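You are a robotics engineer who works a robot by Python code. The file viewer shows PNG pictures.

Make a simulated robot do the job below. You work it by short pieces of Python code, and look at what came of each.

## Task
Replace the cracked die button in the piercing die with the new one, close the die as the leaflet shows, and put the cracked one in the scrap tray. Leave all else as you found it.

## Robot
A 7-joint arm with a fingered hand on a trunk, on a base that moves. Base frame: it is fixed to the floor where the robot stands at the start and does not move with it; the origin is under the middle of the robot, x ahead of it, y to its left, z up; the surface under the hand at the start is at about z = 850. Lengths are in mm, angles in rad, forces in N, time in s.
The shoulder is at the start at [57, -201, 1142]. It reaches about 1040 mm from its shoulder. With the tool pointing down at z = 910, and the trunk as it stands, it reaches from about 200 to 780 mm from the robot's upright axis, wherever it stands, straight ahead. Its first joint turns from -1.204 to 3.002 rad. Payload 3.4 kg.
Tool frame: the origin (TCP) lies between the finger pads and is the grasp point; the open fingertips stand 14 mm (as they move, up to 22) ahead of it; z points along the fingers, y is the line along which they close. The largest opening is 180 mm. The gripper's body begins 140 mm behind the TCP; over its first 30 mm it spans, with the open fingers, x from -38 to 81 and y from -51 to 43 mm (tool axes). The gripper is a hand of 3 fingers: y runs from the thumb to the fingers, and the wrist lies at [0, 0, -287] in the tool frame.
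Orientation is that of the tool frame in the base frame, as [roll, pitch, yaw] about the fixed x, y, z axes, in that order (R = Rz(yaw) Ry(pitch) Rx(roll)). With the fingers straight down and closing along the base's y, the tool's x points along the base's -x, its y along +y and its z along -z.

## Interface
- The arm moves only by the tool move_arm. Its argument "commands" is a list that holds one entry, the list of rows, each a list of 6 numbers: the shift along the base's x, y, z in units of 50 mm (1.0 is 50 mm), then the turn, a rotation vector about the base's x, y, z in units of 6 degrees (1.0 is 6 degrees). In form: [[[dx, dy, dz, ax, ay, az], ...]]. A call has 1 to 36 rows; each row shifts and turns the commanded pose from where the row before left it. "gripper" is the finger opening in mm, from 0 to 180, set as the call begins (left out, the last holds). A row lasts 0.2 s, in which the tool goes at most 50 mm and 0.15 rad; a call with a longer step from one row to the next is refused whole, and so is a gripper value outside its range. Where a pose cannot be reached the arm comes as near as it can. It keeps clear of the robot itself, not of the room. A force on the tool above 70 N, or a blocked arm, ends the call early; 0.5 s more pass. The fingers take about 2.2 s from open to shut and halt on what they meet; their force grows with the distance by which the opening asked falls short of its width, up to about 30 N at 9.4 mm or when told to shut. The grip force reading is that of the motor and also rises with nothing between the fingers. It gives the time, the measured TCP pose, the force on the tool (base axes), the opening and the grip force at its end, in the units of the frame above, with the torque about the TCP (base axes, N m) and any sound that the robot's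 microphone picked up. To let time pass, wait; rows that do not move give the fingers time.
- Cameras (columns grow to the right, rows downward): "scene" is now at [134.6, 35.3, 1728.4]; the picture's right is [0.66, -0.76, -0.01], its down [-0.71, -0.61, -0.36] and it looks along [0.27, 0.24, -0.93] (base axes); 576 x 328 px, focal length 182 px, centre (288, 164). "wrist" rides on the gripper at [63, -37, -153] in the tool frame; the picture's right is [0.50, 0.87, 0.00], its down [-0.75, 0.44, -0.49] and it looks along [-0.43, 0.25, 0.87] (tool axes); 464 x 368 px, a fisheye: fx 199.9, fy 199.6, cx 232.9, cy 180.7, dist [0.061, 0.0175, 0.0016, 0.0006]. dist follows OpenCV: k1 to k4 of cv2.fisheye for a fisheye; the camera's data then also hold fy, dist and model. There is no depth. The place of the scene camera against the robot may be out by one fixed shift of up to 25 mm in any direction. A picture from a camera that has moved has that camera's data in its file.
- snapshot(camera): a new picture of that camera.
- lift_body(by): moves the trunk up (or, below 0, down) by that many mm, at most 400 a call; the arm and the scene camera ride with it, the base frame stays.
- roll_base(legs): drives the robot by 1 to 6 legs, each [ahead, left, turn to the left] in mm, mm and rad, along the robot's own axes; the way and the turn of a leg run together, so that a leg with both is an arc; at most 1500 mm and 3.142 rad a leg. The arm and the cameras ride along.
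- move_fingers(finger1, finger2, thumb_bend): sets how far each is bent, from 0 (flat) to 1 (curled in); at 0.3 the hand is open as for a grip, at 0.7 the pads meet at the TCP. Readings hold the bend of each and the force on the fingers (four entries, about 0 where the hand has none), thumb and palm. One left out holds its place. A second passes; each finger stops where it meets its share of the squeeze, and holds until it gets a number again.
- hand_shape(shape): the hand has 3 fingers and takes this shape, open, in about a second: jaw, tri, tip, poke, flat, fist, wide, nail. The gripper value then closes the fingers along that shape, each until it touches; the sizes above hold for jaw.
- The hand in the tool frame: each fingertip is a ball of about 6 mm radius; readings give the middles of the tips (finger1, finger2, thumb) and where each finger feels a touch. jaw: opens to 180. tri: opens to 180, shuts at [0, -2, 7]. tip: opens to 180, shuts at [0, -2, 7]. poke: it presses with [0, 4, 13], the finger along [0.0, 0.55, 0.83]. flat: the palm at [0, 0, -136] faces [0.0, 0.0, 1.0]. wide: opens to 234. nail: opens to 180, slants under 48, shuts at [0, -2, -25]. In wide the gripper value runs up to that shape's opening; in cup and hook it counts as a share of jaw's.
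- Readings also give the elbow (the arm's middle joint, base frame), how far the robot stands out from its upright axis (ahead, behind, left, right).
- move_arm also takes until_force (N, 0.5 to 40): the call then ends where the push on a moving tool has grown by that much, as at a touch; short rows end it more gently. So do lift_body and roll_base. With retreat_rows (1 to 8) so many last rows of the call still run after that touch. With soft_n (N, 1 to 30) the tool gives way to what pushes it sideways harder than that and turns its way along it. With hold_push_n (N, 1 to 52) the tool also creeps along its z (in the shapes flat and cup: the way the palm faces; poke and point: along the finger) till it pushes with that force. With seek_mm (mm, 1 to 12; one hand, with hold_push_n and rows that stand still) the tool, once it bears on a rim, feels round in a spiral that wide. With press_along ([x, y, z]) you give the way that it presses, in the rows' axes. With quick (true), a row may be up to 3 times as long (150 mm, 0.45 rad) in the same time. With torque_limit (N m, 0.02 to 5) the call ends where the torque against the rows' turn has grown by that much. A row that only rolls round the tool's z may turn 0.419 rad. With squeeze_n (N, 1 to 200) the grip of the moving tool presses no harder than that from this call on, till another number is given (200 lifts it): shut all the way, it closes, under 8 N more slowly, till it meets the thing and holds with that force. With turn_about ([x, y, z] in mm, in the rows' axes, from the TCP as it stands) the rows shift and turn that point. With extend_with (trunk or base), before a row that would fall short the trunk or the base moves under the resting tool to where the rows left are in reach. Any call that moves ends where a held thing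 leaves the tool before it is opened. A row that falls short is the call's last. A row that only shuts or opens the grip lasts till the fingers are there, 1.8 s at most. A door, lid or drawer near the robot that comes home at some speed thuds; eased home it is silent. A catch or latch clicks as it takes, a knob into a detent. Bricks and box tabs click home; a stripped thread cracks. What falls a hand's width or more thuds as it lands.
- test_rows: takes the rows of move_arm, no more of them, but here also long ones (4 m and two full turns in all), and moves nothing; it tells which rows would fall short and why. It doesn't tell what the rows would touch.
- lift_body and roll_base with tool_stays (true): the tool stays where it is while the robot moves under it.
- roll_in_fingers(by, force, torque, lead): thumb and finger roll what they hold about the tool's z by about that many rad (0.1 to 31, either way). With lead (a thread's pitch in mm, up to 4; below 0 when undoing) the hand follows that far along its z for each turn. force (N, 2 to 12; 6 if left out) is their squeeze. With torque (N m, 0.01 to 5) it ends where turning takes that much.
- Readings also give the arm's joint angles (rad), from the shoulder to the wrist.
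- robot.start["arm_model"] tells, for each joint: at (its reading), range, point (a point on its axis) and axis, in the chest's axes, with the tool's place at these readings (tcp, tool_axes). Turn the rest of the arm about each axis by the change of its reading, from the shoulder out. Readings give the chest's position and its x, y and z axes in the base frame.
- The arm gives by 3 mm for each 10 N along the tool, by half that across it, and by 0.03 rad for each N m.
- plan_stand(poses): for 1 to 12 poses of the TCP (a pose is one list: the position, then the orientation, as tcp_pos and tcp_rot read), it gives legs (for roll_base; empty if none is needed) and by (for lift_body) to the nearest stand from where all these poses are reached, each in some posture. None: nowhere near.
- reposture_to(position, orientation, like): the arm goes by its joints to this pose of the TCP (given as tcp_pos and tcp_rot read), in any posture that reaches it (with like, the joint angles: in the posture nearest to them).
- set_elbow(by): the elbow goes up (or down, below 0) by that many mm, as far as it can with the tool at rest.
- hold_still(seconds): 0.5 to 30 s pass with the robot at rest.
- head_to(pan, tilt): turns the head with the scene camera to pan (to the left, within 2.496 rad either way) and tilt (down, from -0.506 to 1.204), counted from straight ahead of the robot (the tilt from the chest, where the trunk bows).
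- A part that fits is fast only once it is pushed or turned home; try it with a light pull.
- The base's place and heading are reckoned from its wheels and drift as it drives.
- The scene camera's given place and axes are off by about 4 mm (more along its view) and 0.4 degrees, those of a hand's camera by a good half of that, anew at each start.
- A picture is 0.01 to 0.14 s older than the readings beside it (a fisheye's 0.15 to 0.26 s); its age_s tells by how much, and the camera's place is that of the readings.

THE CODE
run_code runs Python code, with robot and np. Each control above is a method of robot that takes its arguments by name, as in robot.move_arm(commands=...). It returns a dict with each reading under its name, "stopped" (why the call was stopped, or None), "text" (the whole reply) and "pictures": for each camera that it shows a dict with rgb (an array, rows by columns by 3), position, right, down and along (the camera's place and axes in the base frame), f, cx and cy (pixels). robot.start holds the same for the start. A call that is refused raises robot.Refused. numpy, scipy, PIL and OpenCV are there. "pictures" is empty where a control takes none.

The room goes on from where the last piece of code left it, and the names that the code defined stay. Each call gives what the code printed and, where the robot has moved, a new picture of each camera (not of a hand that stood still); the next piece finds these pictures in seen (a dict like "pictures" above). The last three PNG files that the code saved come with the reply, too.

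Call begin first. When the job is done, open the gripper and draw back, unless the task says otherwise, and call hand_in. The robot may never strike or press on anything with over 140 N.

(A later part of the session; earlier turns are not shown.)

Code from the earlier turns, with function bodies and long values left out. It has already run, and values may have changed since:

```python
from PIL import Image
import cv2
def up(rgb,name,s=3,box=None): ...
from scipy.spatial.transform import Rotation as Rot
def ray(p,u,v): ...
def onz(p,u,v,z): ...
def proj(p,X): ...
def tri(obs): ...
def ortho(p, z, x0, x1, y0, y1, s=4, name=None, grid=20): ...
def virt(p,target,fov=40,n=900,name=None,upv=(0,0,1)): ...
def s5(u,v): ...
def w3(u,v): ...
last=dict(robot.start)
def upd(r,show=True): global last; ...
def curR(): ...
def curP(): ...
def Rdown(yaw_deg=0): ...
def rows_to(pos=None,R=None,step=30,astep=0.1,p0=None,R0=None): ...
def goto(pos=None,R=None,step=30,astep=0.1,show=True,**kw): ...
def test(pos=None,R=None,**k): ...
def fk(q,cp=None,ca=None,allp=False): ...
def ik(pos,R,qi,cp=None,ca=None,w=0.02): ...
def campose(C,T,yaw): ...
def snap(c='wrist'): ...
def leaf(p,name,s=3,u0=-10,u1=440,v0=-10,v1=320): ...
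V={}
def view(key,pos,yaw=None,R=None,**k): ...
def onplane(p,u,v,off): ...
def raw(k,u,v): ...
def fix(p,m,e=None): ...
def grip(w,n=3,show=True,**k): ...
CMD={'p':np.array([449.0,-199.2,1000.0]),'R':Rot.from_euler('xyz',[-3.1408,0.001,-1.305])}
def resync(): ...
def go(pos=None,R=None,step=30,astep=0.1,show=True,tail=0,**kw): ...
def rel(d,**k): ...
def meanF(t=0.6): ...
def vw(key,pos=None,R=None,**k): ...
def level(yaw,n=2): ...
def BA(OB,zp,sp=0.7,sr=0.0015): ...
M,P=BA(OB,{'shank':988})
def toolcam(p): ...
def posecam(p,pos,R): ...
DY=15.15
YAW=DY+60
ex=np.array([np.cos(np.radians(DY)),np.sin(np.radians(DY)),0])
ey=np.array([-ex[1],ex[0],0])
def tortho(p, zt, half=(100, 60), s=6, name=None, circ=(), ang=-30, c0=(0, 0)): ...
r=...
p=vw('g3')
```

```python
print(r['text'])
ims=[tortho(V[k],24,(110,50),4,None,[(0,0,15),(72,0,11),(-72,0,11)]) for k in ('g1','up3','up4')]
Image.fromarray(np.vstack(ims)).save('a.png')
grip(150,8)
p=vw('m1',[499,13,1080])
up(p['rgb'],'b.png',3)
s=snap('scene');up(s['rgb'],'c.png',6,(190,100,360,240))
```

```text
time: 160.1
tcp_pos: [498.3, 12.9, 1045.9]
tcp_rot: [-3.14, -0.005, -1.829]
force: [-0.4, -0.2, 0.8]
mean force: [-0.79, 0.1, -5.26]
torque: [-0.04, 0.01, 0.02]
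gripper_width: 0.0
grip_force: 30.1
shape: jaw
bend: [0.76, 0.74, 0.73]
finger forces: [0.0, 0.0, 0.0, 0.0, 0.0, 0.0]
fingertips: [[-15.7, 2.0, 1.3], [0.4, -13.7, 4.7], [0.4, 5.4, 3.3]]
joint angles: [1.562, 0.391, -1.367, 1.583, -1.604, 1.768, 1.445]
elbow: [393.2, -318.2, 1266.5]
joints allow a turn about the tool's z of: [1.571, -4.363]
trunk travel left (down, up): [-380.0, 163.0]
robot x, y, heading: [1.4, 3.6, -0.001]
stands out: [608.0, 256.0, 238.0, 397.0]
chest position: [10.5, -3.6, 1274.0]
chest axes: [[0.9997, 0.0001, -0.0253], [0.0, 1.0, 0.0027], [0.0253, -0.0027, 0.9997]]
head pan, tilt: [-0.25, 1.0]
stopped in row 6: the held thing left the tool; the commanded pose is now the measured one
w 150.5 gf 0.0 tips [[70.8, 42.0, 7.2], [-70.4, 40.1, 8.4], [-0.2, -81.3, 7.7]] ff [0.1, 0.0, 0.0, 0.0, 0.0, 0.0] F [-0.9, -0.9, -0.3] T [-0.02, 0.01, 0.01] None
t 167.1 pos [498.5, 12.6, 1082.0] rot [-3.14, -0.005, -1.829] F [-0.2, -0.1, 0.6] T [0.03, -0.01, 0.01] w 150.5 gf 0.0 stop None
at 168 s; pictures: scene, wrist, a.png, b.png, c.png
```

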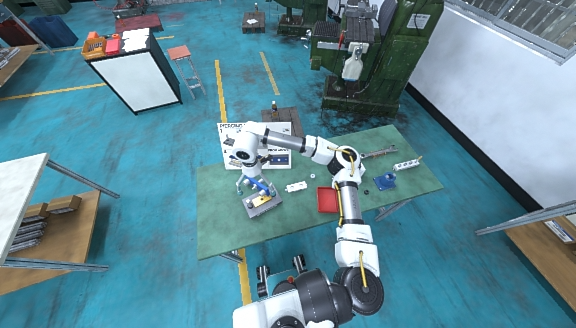

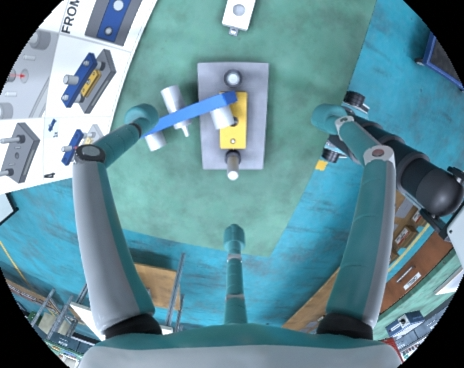

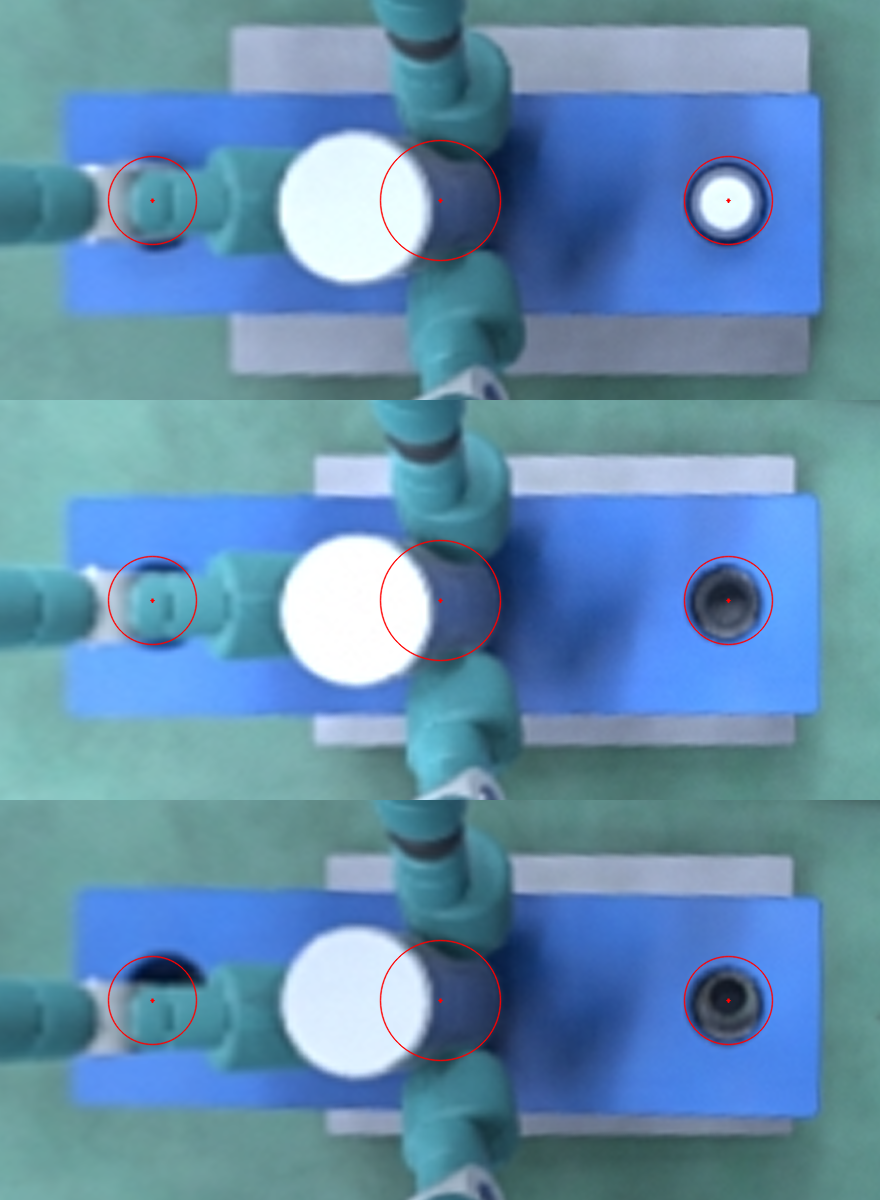

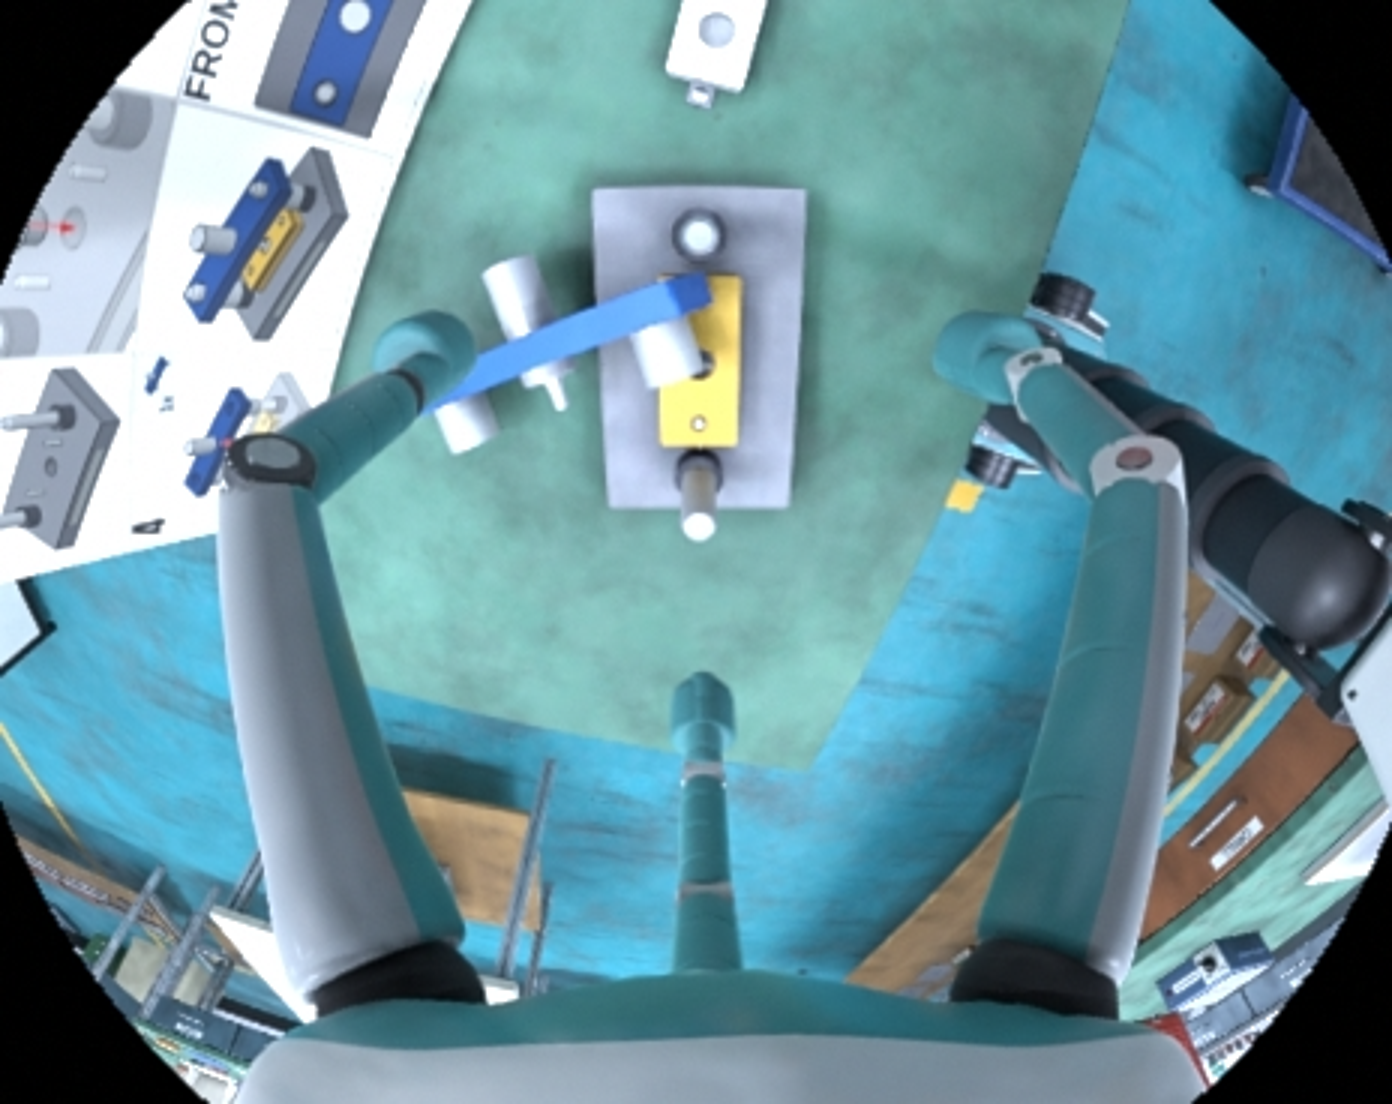

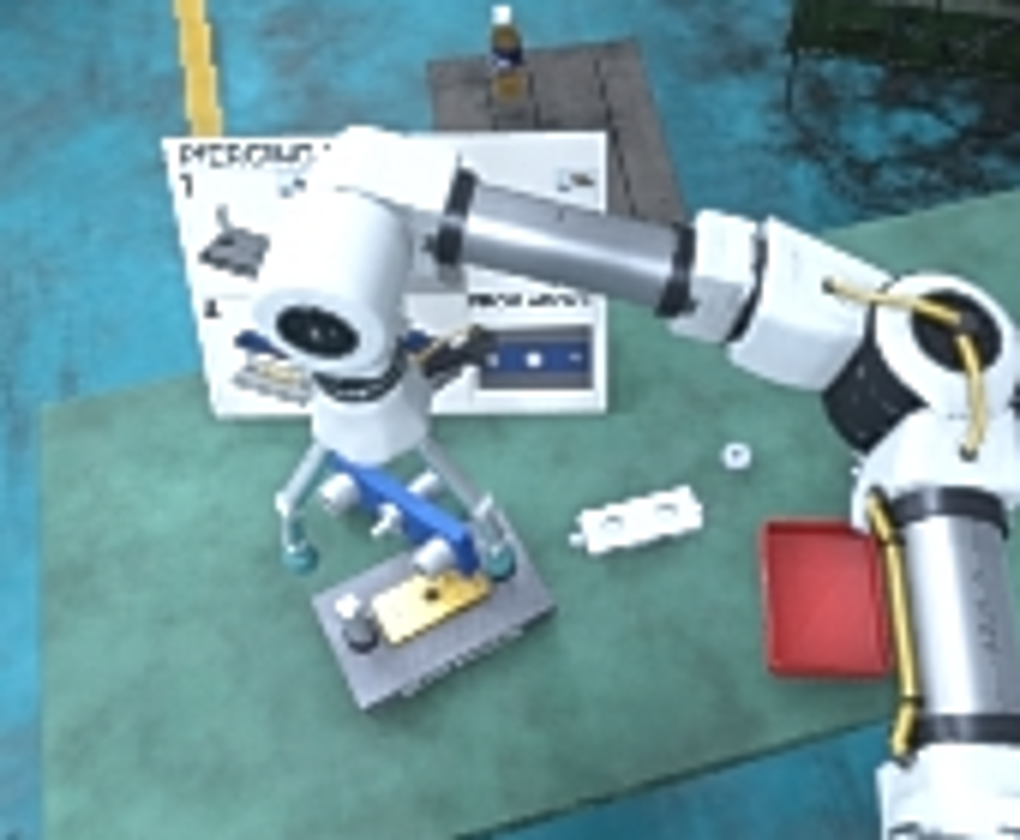

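```python
grip(180,4)
TC=np.array([575,25,895.])
vw('m2',[560,20,1020],Rdown(15));vw('m3',[565,20,1020],Rdown(105));vw('m4',[565,20,1020],Rdown(205))
for k,n in zip(('m2','m3','m4'),'abc'):
    V[k+'v']=virt(V[k],TC,60,1000,n+'.png',upv=(1,0,0))
```

```text
w 180.1 gf 0.0 tips [[84.6, 47.9, 7.4], [-84.3, 48.1, 6.6], [0.2, -96.6, 6.8]] ff [0.0, 0.1, 0.1, 0.1, 0.0, 0.0] F [0.0, 0.5, 0.1] T [-0.02, -0.01, -0.02] None
t 172.3 pos [560.1, 19.4, 1018.3] rot [3.137, 0.001, -2.882] F [-0.3, 0.6, 0.3] T [0.0, 0.02, 0.02] w 180.1 gf 0.1 stop None
t 176.5 pos [564.7, 19.7, 1018.3] rot [-3.14, 0.006, -1.307] F [0.6, 0.4, 0.0] T [0.01, -0.04, 0.02] w 180.1 gf 0.1 stop None
t 181.1 pos [563.9, 17.7, 1019.0] rot [-3.135, 0.004, 0.438] F [0.2, -0.2, -0.3] T [0.01, 0.02, 0.02] w 180.1 gf 0.0 stop None
at 182 s; pictures: scene, wrist, a.png, b.png, c.png
```

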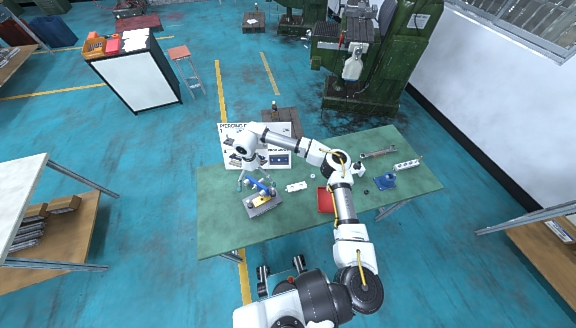

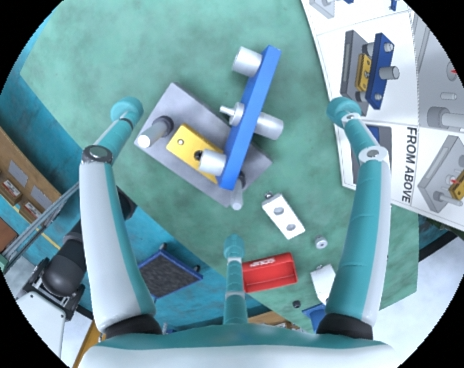

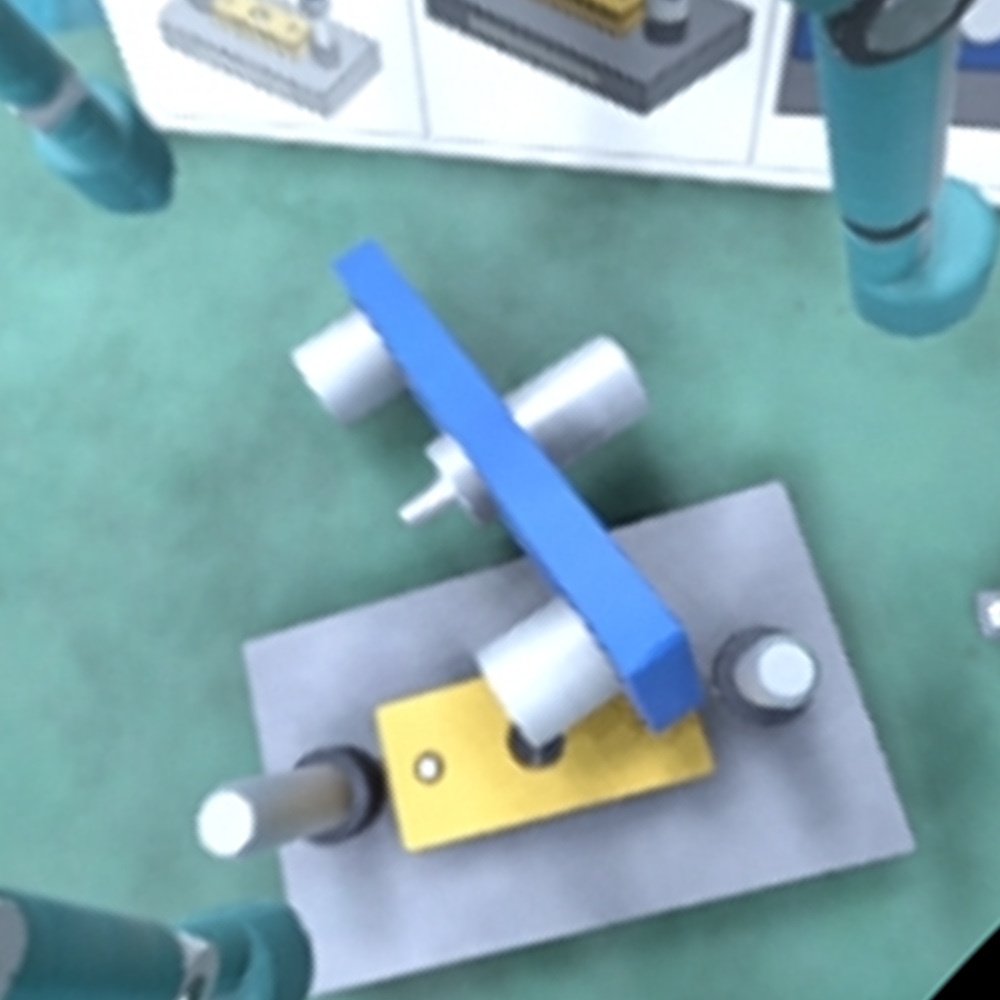

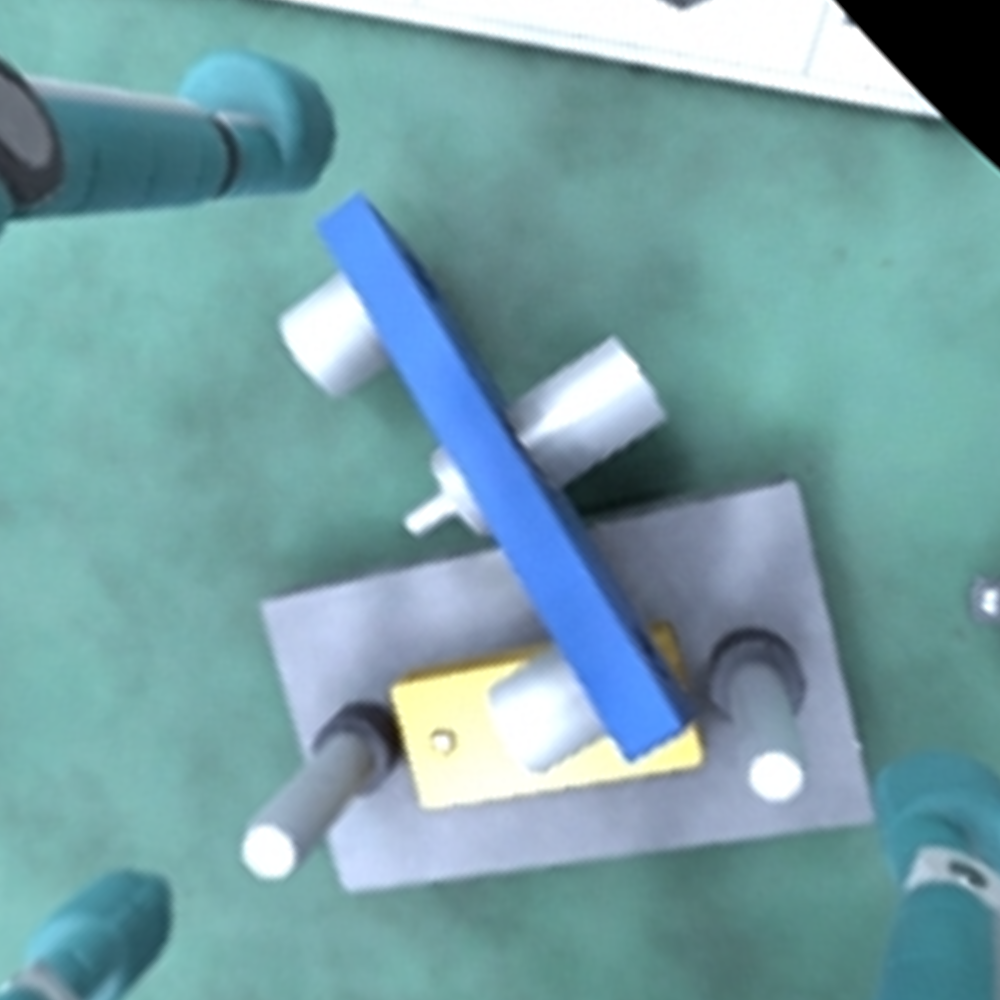

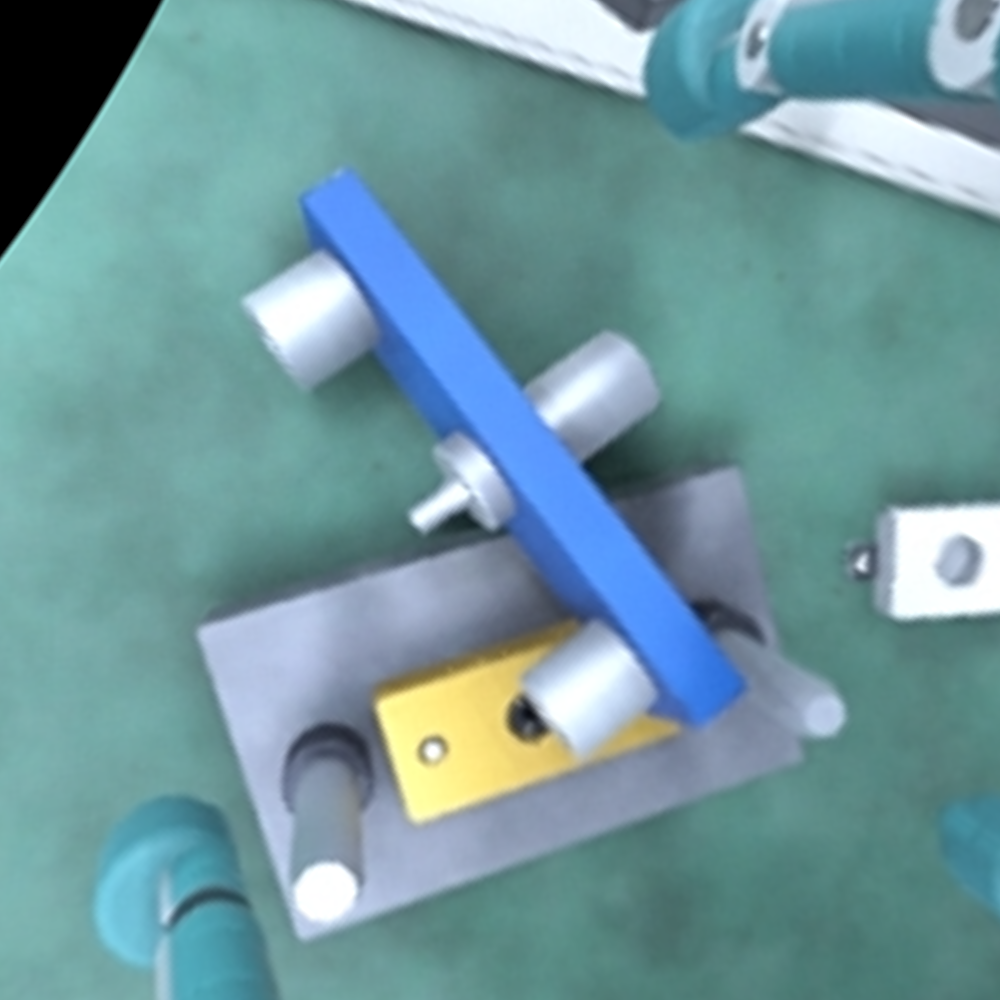

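```python
def T3(*obs):
    o=[]
    for k,u,v in obs:
        _,uu,vv=raw(k,u,v);o.append((fix(V[k],M),uu,vv))
    return tri(o)
Q={}
for n,o in {'fb':[('m2',333,263),('m3',317,223),('m4',301,198)],'fs':[('m2',371,239),('m3',359,194),('m4',347,168)],
 'ns':[('m2',684,627),('m3',690,720),('m4',747,686)],'nb':[('m2',623,681),('m3',629,762),('m4',697,728)],
 'shank':[('m2',628,368),('m3',641,377),('m4',635,364)],'punch':[('m2',405,518),('m3',410,528),('m4',417,524)],
 'bushF':[('m2',316,389),('m3',307,359),('m4',276,343)],'bushN':[('m2',506,701),('m3',512,735),('m4',549,718)],
 'pL':[('m2',226,824),('m3',269,852),('m4',326,892)],'pR':[('m2',787,675),('m3',776,777),('m4',824,715)],
 'bBL':[('m2',243,645),('m3',260,603),('m4',197,631)],'bBR':[('m2',781,482),('m3',797,481),('m4',739,470)],'bFR':[('m2',914,849),('m3',874,822),('m4',803,759)],
 'sBL':[('m2',376,709),('m3',390,688),('m4',376,701)],'sFL':[('m2',410,853),('m3',422,810),('m4',416,826)],'sFR':[('m2',713,771),('m3',702,767)],'dowL':[('m2',428,768),('m3',442,742),('m4',432,750)]}.items():
    Q[n],e=T3(*o);print(n,Q[n],e)
s=snap('scene');ortho(s,850,450,1000,-400,400,1.5,'a.png',50)
```

```text
fb [664.46  84.98 907.09] [[0.4, -0.2], [-0.4, -0.0], [0.4, 0.3]]
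fs [673.65  71.55 904.9 ] [[0.3, -0.2], [-0.7, -0.1], [0.1, 0.5]]
ns [528.3  -34.35 958.31] [[-0.2, -1.2], [-0.9, 1.2], [1.0, -0.0]]
nb [516.11 -19.45 958.54] [[-0.6, -0.9], [-1.0, 0.6], [0.1, 0.2]]
shank [616.73 -18.74 905.1 ] [[0.5, -0.1], [-0.7, -0.6], [-0.2, 0.6]]
punch [568.15  52.96 913.99] [[0.3, -0.1], [-0.5, -0.3], [-0.0, 0.4]]
bushF [622.19  94.51 895.45] [[0.0, 0.2], [-0.4, -0.5], [-0.7, 0.5]]
bushN [510.95  15.81 933.42] [[0.3, -0.2], [-1.0, -0.7], [-0.4, 0.9]]
pL [480.95  81.51 962.42] [[-0.0, -0.3], [-0.7, -0.1], [-0.2, 0.5]]
pR [517.35 -56.72 960.45] [[-0.2, -0.5], [-1.0, -0.2], [-0.2, 0.5]]
bBL [530.52 122.91 883.17] [[-0.0, -0.2], [-0.2, 0.2], [0.1, 0.1]]
bBR [581.6  -67.61 881.41] [[-0.0, -0.6], [-0.5, 0.7], [0.8, 0.0]]
bFR [468.33 -97.61 882.55] [[-0.2, -0.7], [-1.1, -0.0], [0.0, 0.5]]
sBL [508.38  65.65 900.01] [[0.2, -0.1], [-0.4, -0.2], [-0.1, 0.4]]
sFL [465.25  53.26 901.68] [[0.5, 0.3], [-0.1, -0.6], [-0.1, 0.4]]
sFR [491.71 -40.46 905.74] [[-0.5, -0.4], [-0.4, 0.4]]
dowL [490.27  47.45 899.84] [[0.0, -0.3], [-0.7, -0.1], [-0.1, 0.4]]
at 182 s; pictures: a.png
```

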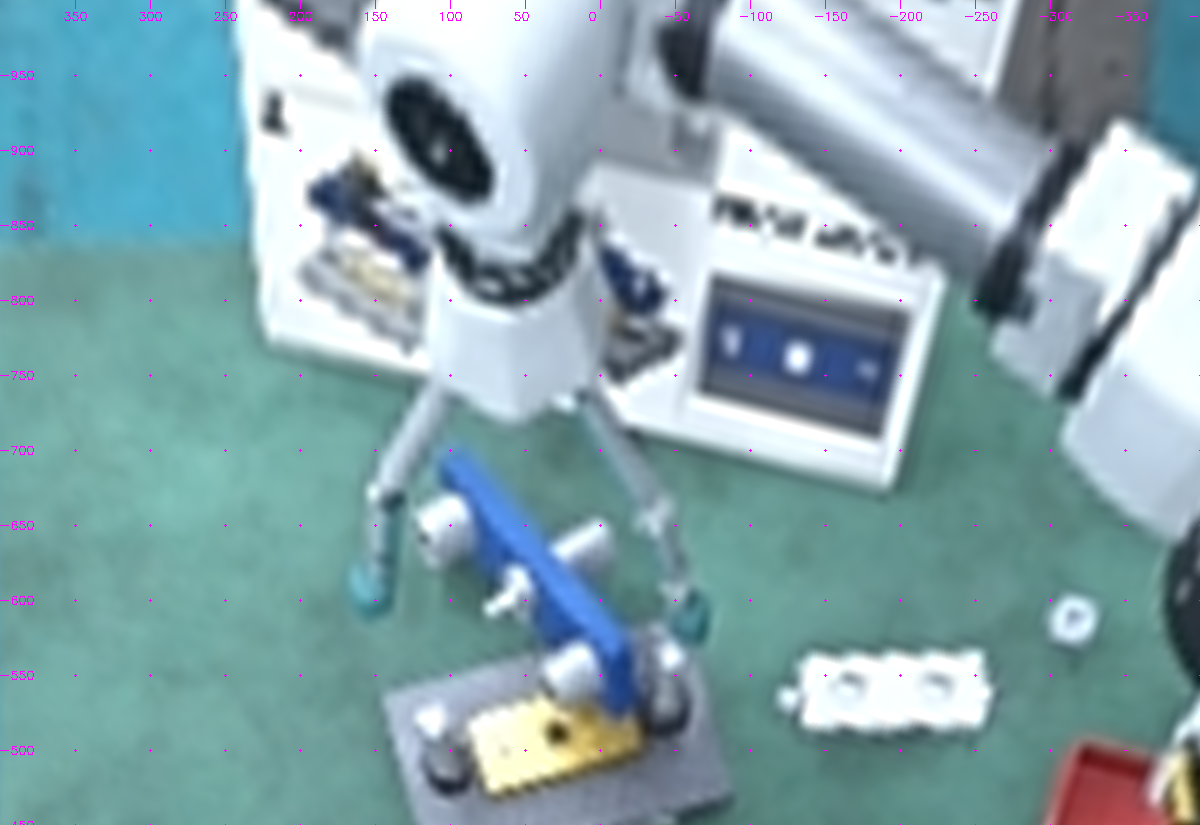

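```python
def kabsch(A,B):
    ca,cb=A.mean(0),B.mean(0);R,_=Rot.align_vectors(B-cb,A-ca);return R,cb-R.apply(ca)
# part frame: x=a (long, to far end), z=n (to shank), y=z x x
TOPM={'fb':(94,27.5,-8),'fs':(94,27.5,8),'ns':(-94,27.5,8),'nb':(-94,27.5,-8),'shank':(0,0,48),'punch':(0,0,-39),'bushF':(72,0,-41),'bushN':(-72,0,-41)}
A=np.array(list(TOPM.values()),float);B=np.array([Q[k] for k in TOPM])
Rp,Op=kabsch(A,B);print(Op,Rp.as_matrix().T,Rp.inv().apply(B-Op))
def Rhor(az,el):
    # tool y down-ish, z pointing along azimuth az, el degrees below the horizontal
    a=np.radians(az);e=np.radians(el);z=np.array([np.cos(a)*np.cos(e),np.sin(a)*np.cos(e),-np.sin(e)]);x=np.array([np.sin(a),-np.cos(a),0]);return Rot.from_matrix(np.c_[x,np.cross(z,x),z])
cp=np.array(last['chest position'])
for dy in (0,200):
  for pos,az in (((420,250,900),30),((420,250,900),50),((450,260,900),65)):
    q=np.array([1.5,0.5,-1.5,1.7,-1.6,1.6,0.6])
    out=[]
    for el in (90,70,50,30,15,5):
        q,e,m=ik(np.array(pos),Rhor(az,el),q,cp+[0,dy,0]);out.append((round(e,1),round(m,2)))
    print(dy,pos,az,[(float(a),float(b)) for a,b in out],q,fk(q,cp+[0,dy,0],allp=True)[2][[3,5]].ravel())
# finger geometry from pictures
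q=toolcam(V['g1'])
for n,(u,v) in {'knuckle thumb (w27)':(129,160),'mid joint':(194,155),'base':(133,330)}.items():
    d=ray(q,u,v);o=q['position'];print(n,o+d*(6-o[0])/d[0])
q=toolcam(V['g0'])
for n,(u,v) in {'knuckle thumb (w60)':(111,156),'mid joint':(176,149),'base':(131,330)}.items():
    d=ray(q,u,v);o=q['position'];print(n,o+d*(6-o[0])/d[0])
```

```text
[588.7   22.35 908.04] [[ 0.78  0.56 -0.28]
 [ 0.29  0.07  0.96]
 [ 0.56 -0.83 -0.1 ]] [[ 94.47  25.45  -9.5 ]
 [ 94.74  24.98   6.91]
 [-92.86  26.51   8.12]
 [-94.1   24.36 -10.97]
 [ -0.31   2.13  49.78]
 [ -0.56   2.1  -37.29]
 [ 70.04   2.95 -39.67]
 [-71.41   1.52 -40.38]]
0 (420, 250, 900) 30 [(0.0, 0.23), (0.0, 0.33), (0.0, 0.35), (0.0, 0.0), (3.6, 0.0), (8.0, 0.0)] [ 1.69 -0.4  -2.23  2.   -2.86  1.7   2.32] [ 371.16  -25.88 1292.67  185.19  124.64 1022.12]
0 (420, 250, 900) 50 [(0.0, 0.23), (0.0, 0.41), (0.0, 0.42), (0.3, 0.0), (0.0, 0.3), (0.0, 0.48)] [-0.18  0.08 -0.67  1.78 -2.03  0.22 -1.18] [ -24.68 -212.15  896.97  236.04   30.84  924.93]
0 (450, 260, 900) 65 [(0.0, 0.19), (0.0, 0.44), (0.0, 0.65), (0.0, 0.4), (0.0, 0.66), (0.0, 0.72)] [ 0.24  0.31 -1.03  1.64 -1.26  0.14 -1.54] [ 125.78 -292.92  918.19  329.02    0.7   924.98]
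200 (420, 250, 900) 30 [(0.0, 0.66), (0.0, 0.44), (0.0, 0.18), (1.6, 0.0), (5.3, 0.0), (8.4, 0.0)] [ 1.71 -0.4  -2.55  2.3  -2.86  2.01  2.72] [ 374.56  167.21 1292.66  159.84  171.05 1002.29]
200 (420, 250, 900) 50 [(0.0, 0.66), (0.0, 0.47), (0.0, 0.25), (0.0, 0.25), (0.0, 0.42), (0.0, 0.55)] [-0.34  0.45 -0.48  1.97 -1.22  0.29 -1.75] [ -70.15 -152.66  938.48  236.03   30.85  924.98]
200 (450, 260, 900) 65 [(0.0, 0.66), (0.0, 0.62), (0.0, 0.47), (0.0, 0.5), (0.0, 0.61), (0.0, 0.71)] [-0.05  0.57 -0.59  1.8  -1.04  0.51 -1.74] [  28.81 -192.74  945.19  329.01    0.7   924.98]
knuckle thumb (w27) [  6.   -63.47 -72.74]
mid joint [  6.   -35.04 -33.11]
base [   6.    -33.41 -140.47]
knuckle thumb (w60) [  6.   -71.49 -76.65]
mid joint [  6.   -47.25 -37.42]
base [   6.    -33.87 -140.63]
at 182 s; pictures: none, as the robot has not moved
```

```python
go([540,0,1060],Rdown(120))
r=upd(robot.roll_base(legs=[[0,200,0]]));print(r['robot x, y, heading'],r['chest position'],r['joint angles'])
resync();level(120)
p=vw('l1',[520,230,1060])
ortho(fix(p,M),850,230,900,-100,480,1.6,'a.png',50);
```

```text
t 185.3 pos [541.0, 0.7, 1060.2] rot [3.141, 0.007, -1.043] F [0.7, -0.3, 1.0] T [0.01, -0.05, 0.02] w 180.1 gf 0.1 stop None
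t 187.8 pos [541.2, 195.8, 1059.8] rot [-3.135, 0.006, -1.044] F [0.0, -0.7, -0.3] T [0.0, -0.04, 0.0] w 180.1 gf 0.1 stop None
[0.5, 199.4, 0.005] [11.3, 190.1, 1279.2] [1.616, 0.393, -1.426, 1.452, -1.569, 1.724, 0.534]
rot [-3.139, 0.003, -1.052] [ 0.22 -0.04 -0.28]
t 190.9 pos [519.8, 232.2, 1060.7] rot [-3.139, 0.003, -1.052] F [0.2, 0.0, -0.7] T [0.0, -0.02, 0.0] w 180.1 gf 0.2 stop None
at 191 s; pictures: scene, wrist, a.png
```

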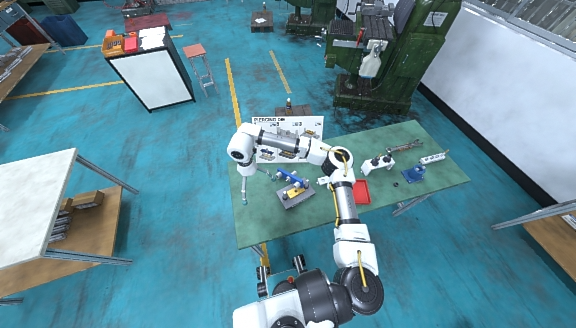

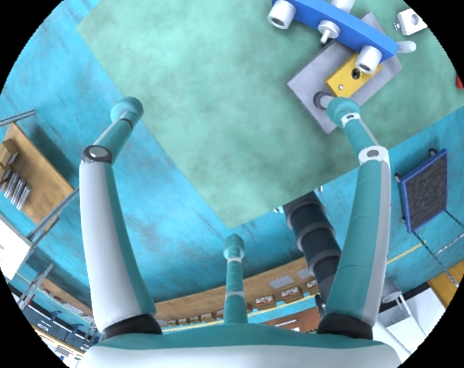

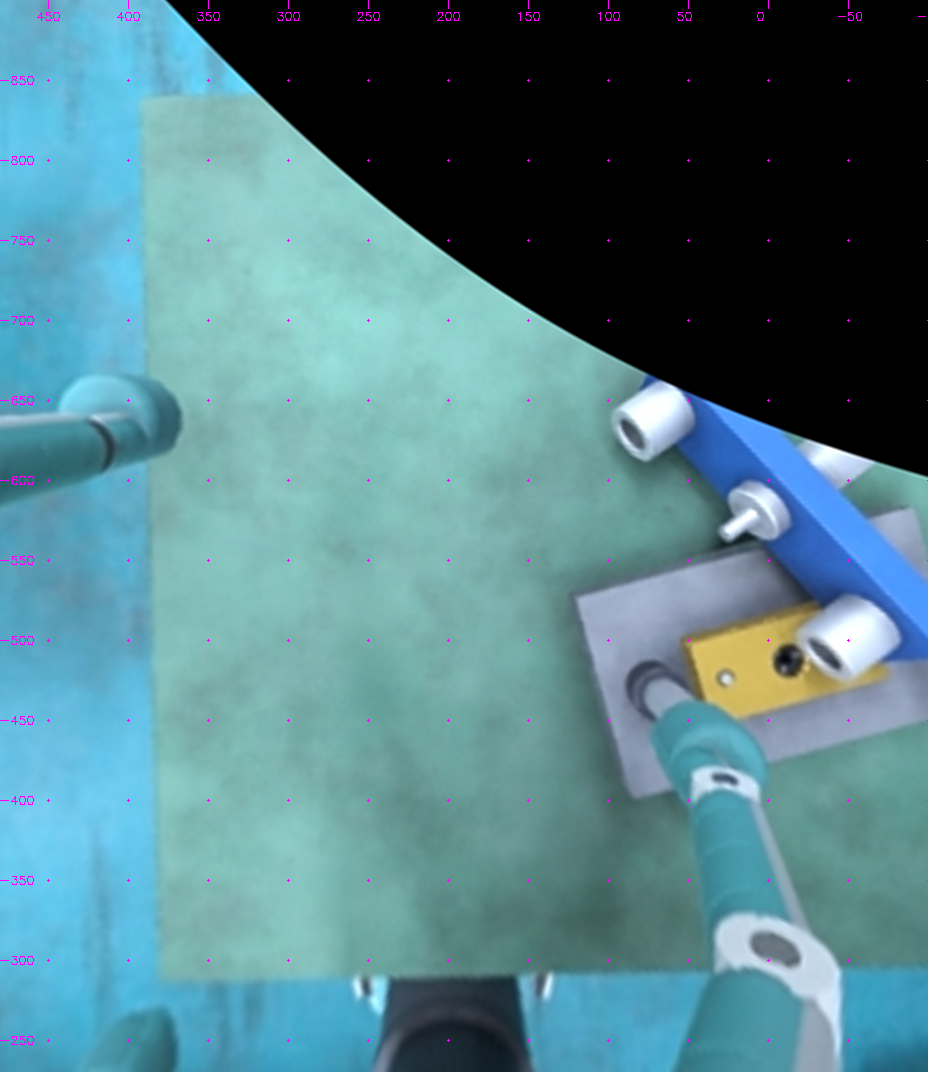

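```python
r=upd(robot.move_fingers(finger1=0.553,finger2=0.553,thumb_bend=0.5),False);print(r['fingertips'],r['bend'])
AZ=58
go([420,260,950],Rhor(AZ,90));print(last['joint angles'],last['elbow'])
def tst(pos,R,**k):
    r=robot.test_rows(commands=[rows_to(pos,R,45,0.1,CMD['p'],CMD['R'])]);print(r['text'])
tst([420,260,950],Rhor(AZ,10))
```

```text
[[37.5, 21.0, 7.9], [-36.8, 21.8, 7.8], [0.5, -51.6, 5.9]] [0.54, 0.54, 0.5]
t 194.5 pos [418.8, 263.3, 950.4] rot [-3.135, -0.006, -0.561] F [-0.1, 0.4, -0.7] T [0.03, 0.01, 0.0] w 64.7 gf 0.0 stop None
[1.466, 0.314, -1.532, 1.756, -1.696, 1.593, 0.429] [401.9, -88.3, 1234.5]
every row is in reach
fingertips at the last pose, as now bent (base frame): [[451.0, 248.0, 929.0], [392.0, 285.0, 929.0], [428.0, 276.0, 999.0]]
at 195 s; pictures: scene, wrist
```

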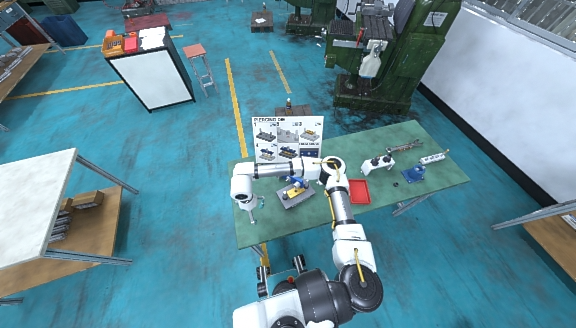

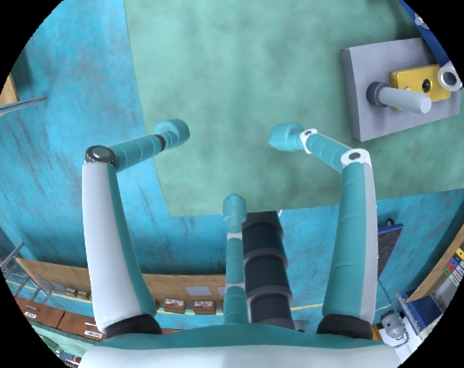

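```python
for el in (70,50,35,20,10):
    r=go(None,Rhor(AZ,el),astep=0.06,show=False,tail=1)
    pts_=fk(np.array(last['joint angles']),allp=True)[2]
    print(el,last['tcp_pos'],np.degrees((curR()*Rhor(AZ,el).inv()).as_rotvec()),last['joint angles'],last['elbow'],pts_[5],r['stopped'])
    if r['stopped']:break
```

```text
70 [419.3, 263.0, 950.8] [ 0.33 -0.07 -0.26] [1.384, 0.545, -1.473, 2.042, -1.897, 1.328, 0.489] [364.4, -174.6, 1212.7] [ 363.79  183.16 1221.31] None
50 [418.6, 262.5, 951.1] [ 0.1   0.   -0.31] [1.227, 0.77, -1.435, 2.251, -2.183, 1.018, 0.532] [306.8, -247.8, 1175.7] [ 316.88  109.55 1170.4 ] None
35 [419.9, 262.8, 949.7] [ 0.03  0.19 -0.37] [1.07, 0.911, -1.421, 2.327, -2.457, 0.728, 0.593] [256.6, -287.2, 1154.6] [ 290.98   67.67 1116.81] None
20 [417.6, 263.9, 950.0] [ 0.14 -0.09 -0.09] [0.73, 0.988, -1.248, 2.32, -2.777, 0.421, 0.635] [192.3, -303.9, 1105.3] [ 271.54   39.29 1047.86] None
10 [418.4, 262.8, 949.5] [ 0.33  0.06 -0.26] [0.419, 0.965, -1.021, 2.248, -2.882, 0.183, 0.562] [137.2, -300.2, 1062.8] [ 264.12   27.86 1001.93] None
at 203 s; pictures: scene, wrist
```

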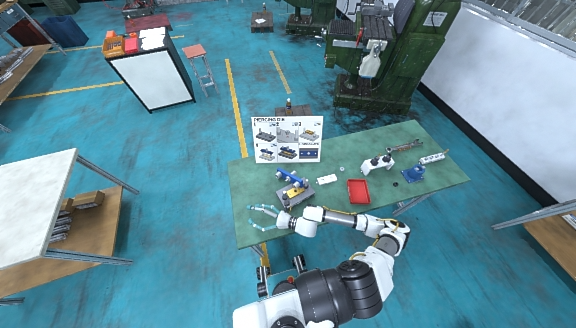

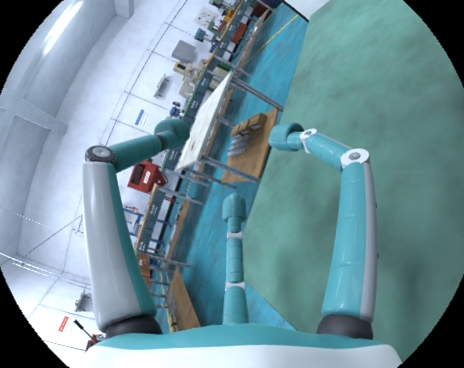

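```python
r=go([420,260,905],None,step=4,until_force=3)
if not r['stopped']: r=go([420,260,880],None,step=1.5,until_force=3)
print(last['joint angles'],last['finger forces'],np.degrees((curR()*Rhor(AZ,10).inv()).as_rotvec()))
CMD['R']=Rhor(AZ,10);CMD['p'][:2]=[420,260]
go([420,260,905],step=8)
for el in (20,35,50,70,90):
    r=go([420,260,905+(el-10)*0.5],Rhor(AZ,el),astep=0.08,show=False)
    print(el,last['tcp_pos'],last['joint angles'],r['stopped'])
```

```text
t 205.5 pos [419.3, 263.8, 903.8] rot [-1.739, 0.002, -0.563] F [-0.4, -0.7, 0.5] T [-0.02, 0.04, -0.03] w 64.7 gf 0.0 stop None
t 209.7 pos [420.2, 264.7, 885.1] rot [-1.741, -0.001, -0.563] F [0.9, 0.0, 5.7] T [-0.1, 0.07, -0.03] w 66.4 gf 2.7 stop stopped in row 17: the force on the tool changed by as much as was asked; the commanded pose now lies on the row's line, as far along as the tool got
[0.346, 0.895, -1.094, 1.991, -2.384, -0.054, -0.066] [2.9, 2.8, 0.1, 0.0, 0.0, 0.1] [ 0.18 -0.18 -0.26]
t 210.8 pos [419.9, 262.6, 891.8] rot [-1.741, 0.001, -0.563] F [0.4, 0.9, 0.1] T [0.0, -0.03, 0.02] w 64.3 gf 0.1 stop stopped in row 3: the held thing left the tool; the commanded pose is now the measured one
20 [419.2, 260.3, 908.6] [0.281, 0.883, -0.874, 2.157, -2.342, 0.353, -0.063] None
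35 [418.1, 260.4, 919.0] [0.412, 0.794, -0.815, 2.257, -2.342, 0.86, 0.058] None
50 [418.4, 260.0, 925.5] [0.621, 0.648, -0.848, 2.239, -2.285, 1.304, 0.155] None
70 [419.8, 261.0, 937.2] [0.871, 0.426, -0.934, 2.063, -2.173, 1.744, 0.244] None
90 [419.6, 260.5, 945.3] [1.131, 0.258, -1.138, 1.766, -1.979, 1.934, 0.323] None
at 218 s; pictures: scene, wrist
```

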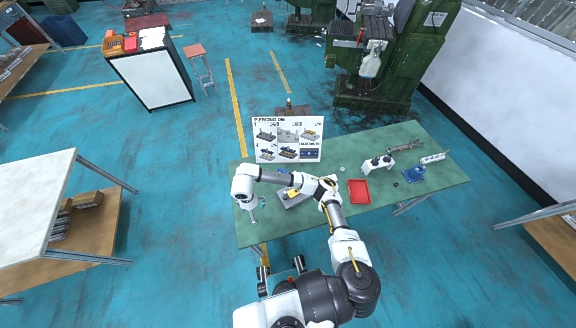

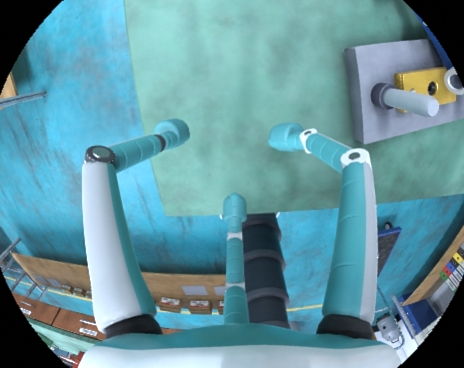

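```python
def circ3(c,r,n=24):
    t=np.linspace(0,2*np.pi,n+1);return np.c_[c[0]+r*np.cos(t),c[1]+r*np.sin(t),np.full_like(t,c[2])]
def box(hx,hy,z0,z1):
    sq=np.array([[hx,hy],[-hx,hy],[-hx,-hy],[hx,-hy],[hx,hy]]);L=[np.c_[sq,np.full(5,z)] for z in(z0,z1)]
    return L+[np.array([[x,y,z0],[x,y,z1]]) for x,y in sq[:4]]
TOPW=box(94,27,-8,8)+[circ3((0,0,z),14.5) for z in(8,48)]+[circ3((x,0,z),16) for x in(-72,72) for z in(-8,-41)]+[circ3((0,0,-18),14),circ3((0,0,-38),3.5)]
def draw(pv,W,R,O,col=(255,0,0)):
    for L in W:
        uv=proj(pv,R.apply(L)+O);cv2.polylines(pv['rgb'],[np.round(uv*16).astype(np.int32)],False,col,1,cv2.LINE_AA,4)
def save(im,n):Image.fromarray(im).save(n)
Rg=Rp*Rot.from_matrix(np.array([[-1,0,0],[0,0,-1],[0,-1,0.]]).T)
print(Rg.as_matrix().T)
# tool y of the plate's lower face = +13 -> tool axis at n=-8+13=+5
def gpose(h,nn=5,aa=0): return Op+Rp.apply([aa,h,nn])
go([500,150,1030],Rdown(90))
upd(robot.move_fingers(finger1=0.56,finger2=0.56,thumb_bend=0.44),False);print(last['fingertips'])
tst(gpose(95),Rg)
p=vw('t1',gpose(95),Rg,astep=0.08)
print(last['joint angles'])
V['t1v']=pv=virt(p,Op,70,1100,upv=(1,0,0));save(pv['rgb'],'b.png')
pv=virt(fix(p,M),Op,70,1100,upv=(1,0,0));draw(pv,TOPW,Rp,Op);save(pv['rgb'],'a.png')
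```

```text
[[-0.78 -0.56  0.28]
 [-0.56  0.83  0.1 ]
 [-0.29 -0.07 -0.96]]
t 220.8 pos [499.5, 148.6, 1031.8] rot [3.135, 0.005, -1.567] F [-1.3, -0.2, 0.2] T [0.0, 0.01, -0.01] w 64.3 gf 0.1 stop None
[[32.6, 19.4, 7.9], [-33.0, 19.2, 7.7], [-0.1, -64.7, 6.7]]
every row is in reach
fingertips at the last pose, as now bent (base frame): [[580.0, 23.0, 1002.0], [631.0, 60.0, 983.0], [652.0, -27.0, 985.0]]
t 225.0 pos [617.4, 25.9, 1000.0] rot [3.032, -0.286, -2.514] F [0.9, -0.5, -0.4] T [0.0, 0.01, -0.01] w 75.0 gf 0.0 stop None
[1.581, 0.429, -1.562, 0.878, -1.525, 1.866, 1.417]
at 226 s; pictures: scene, wrist, b.png, a.png
```

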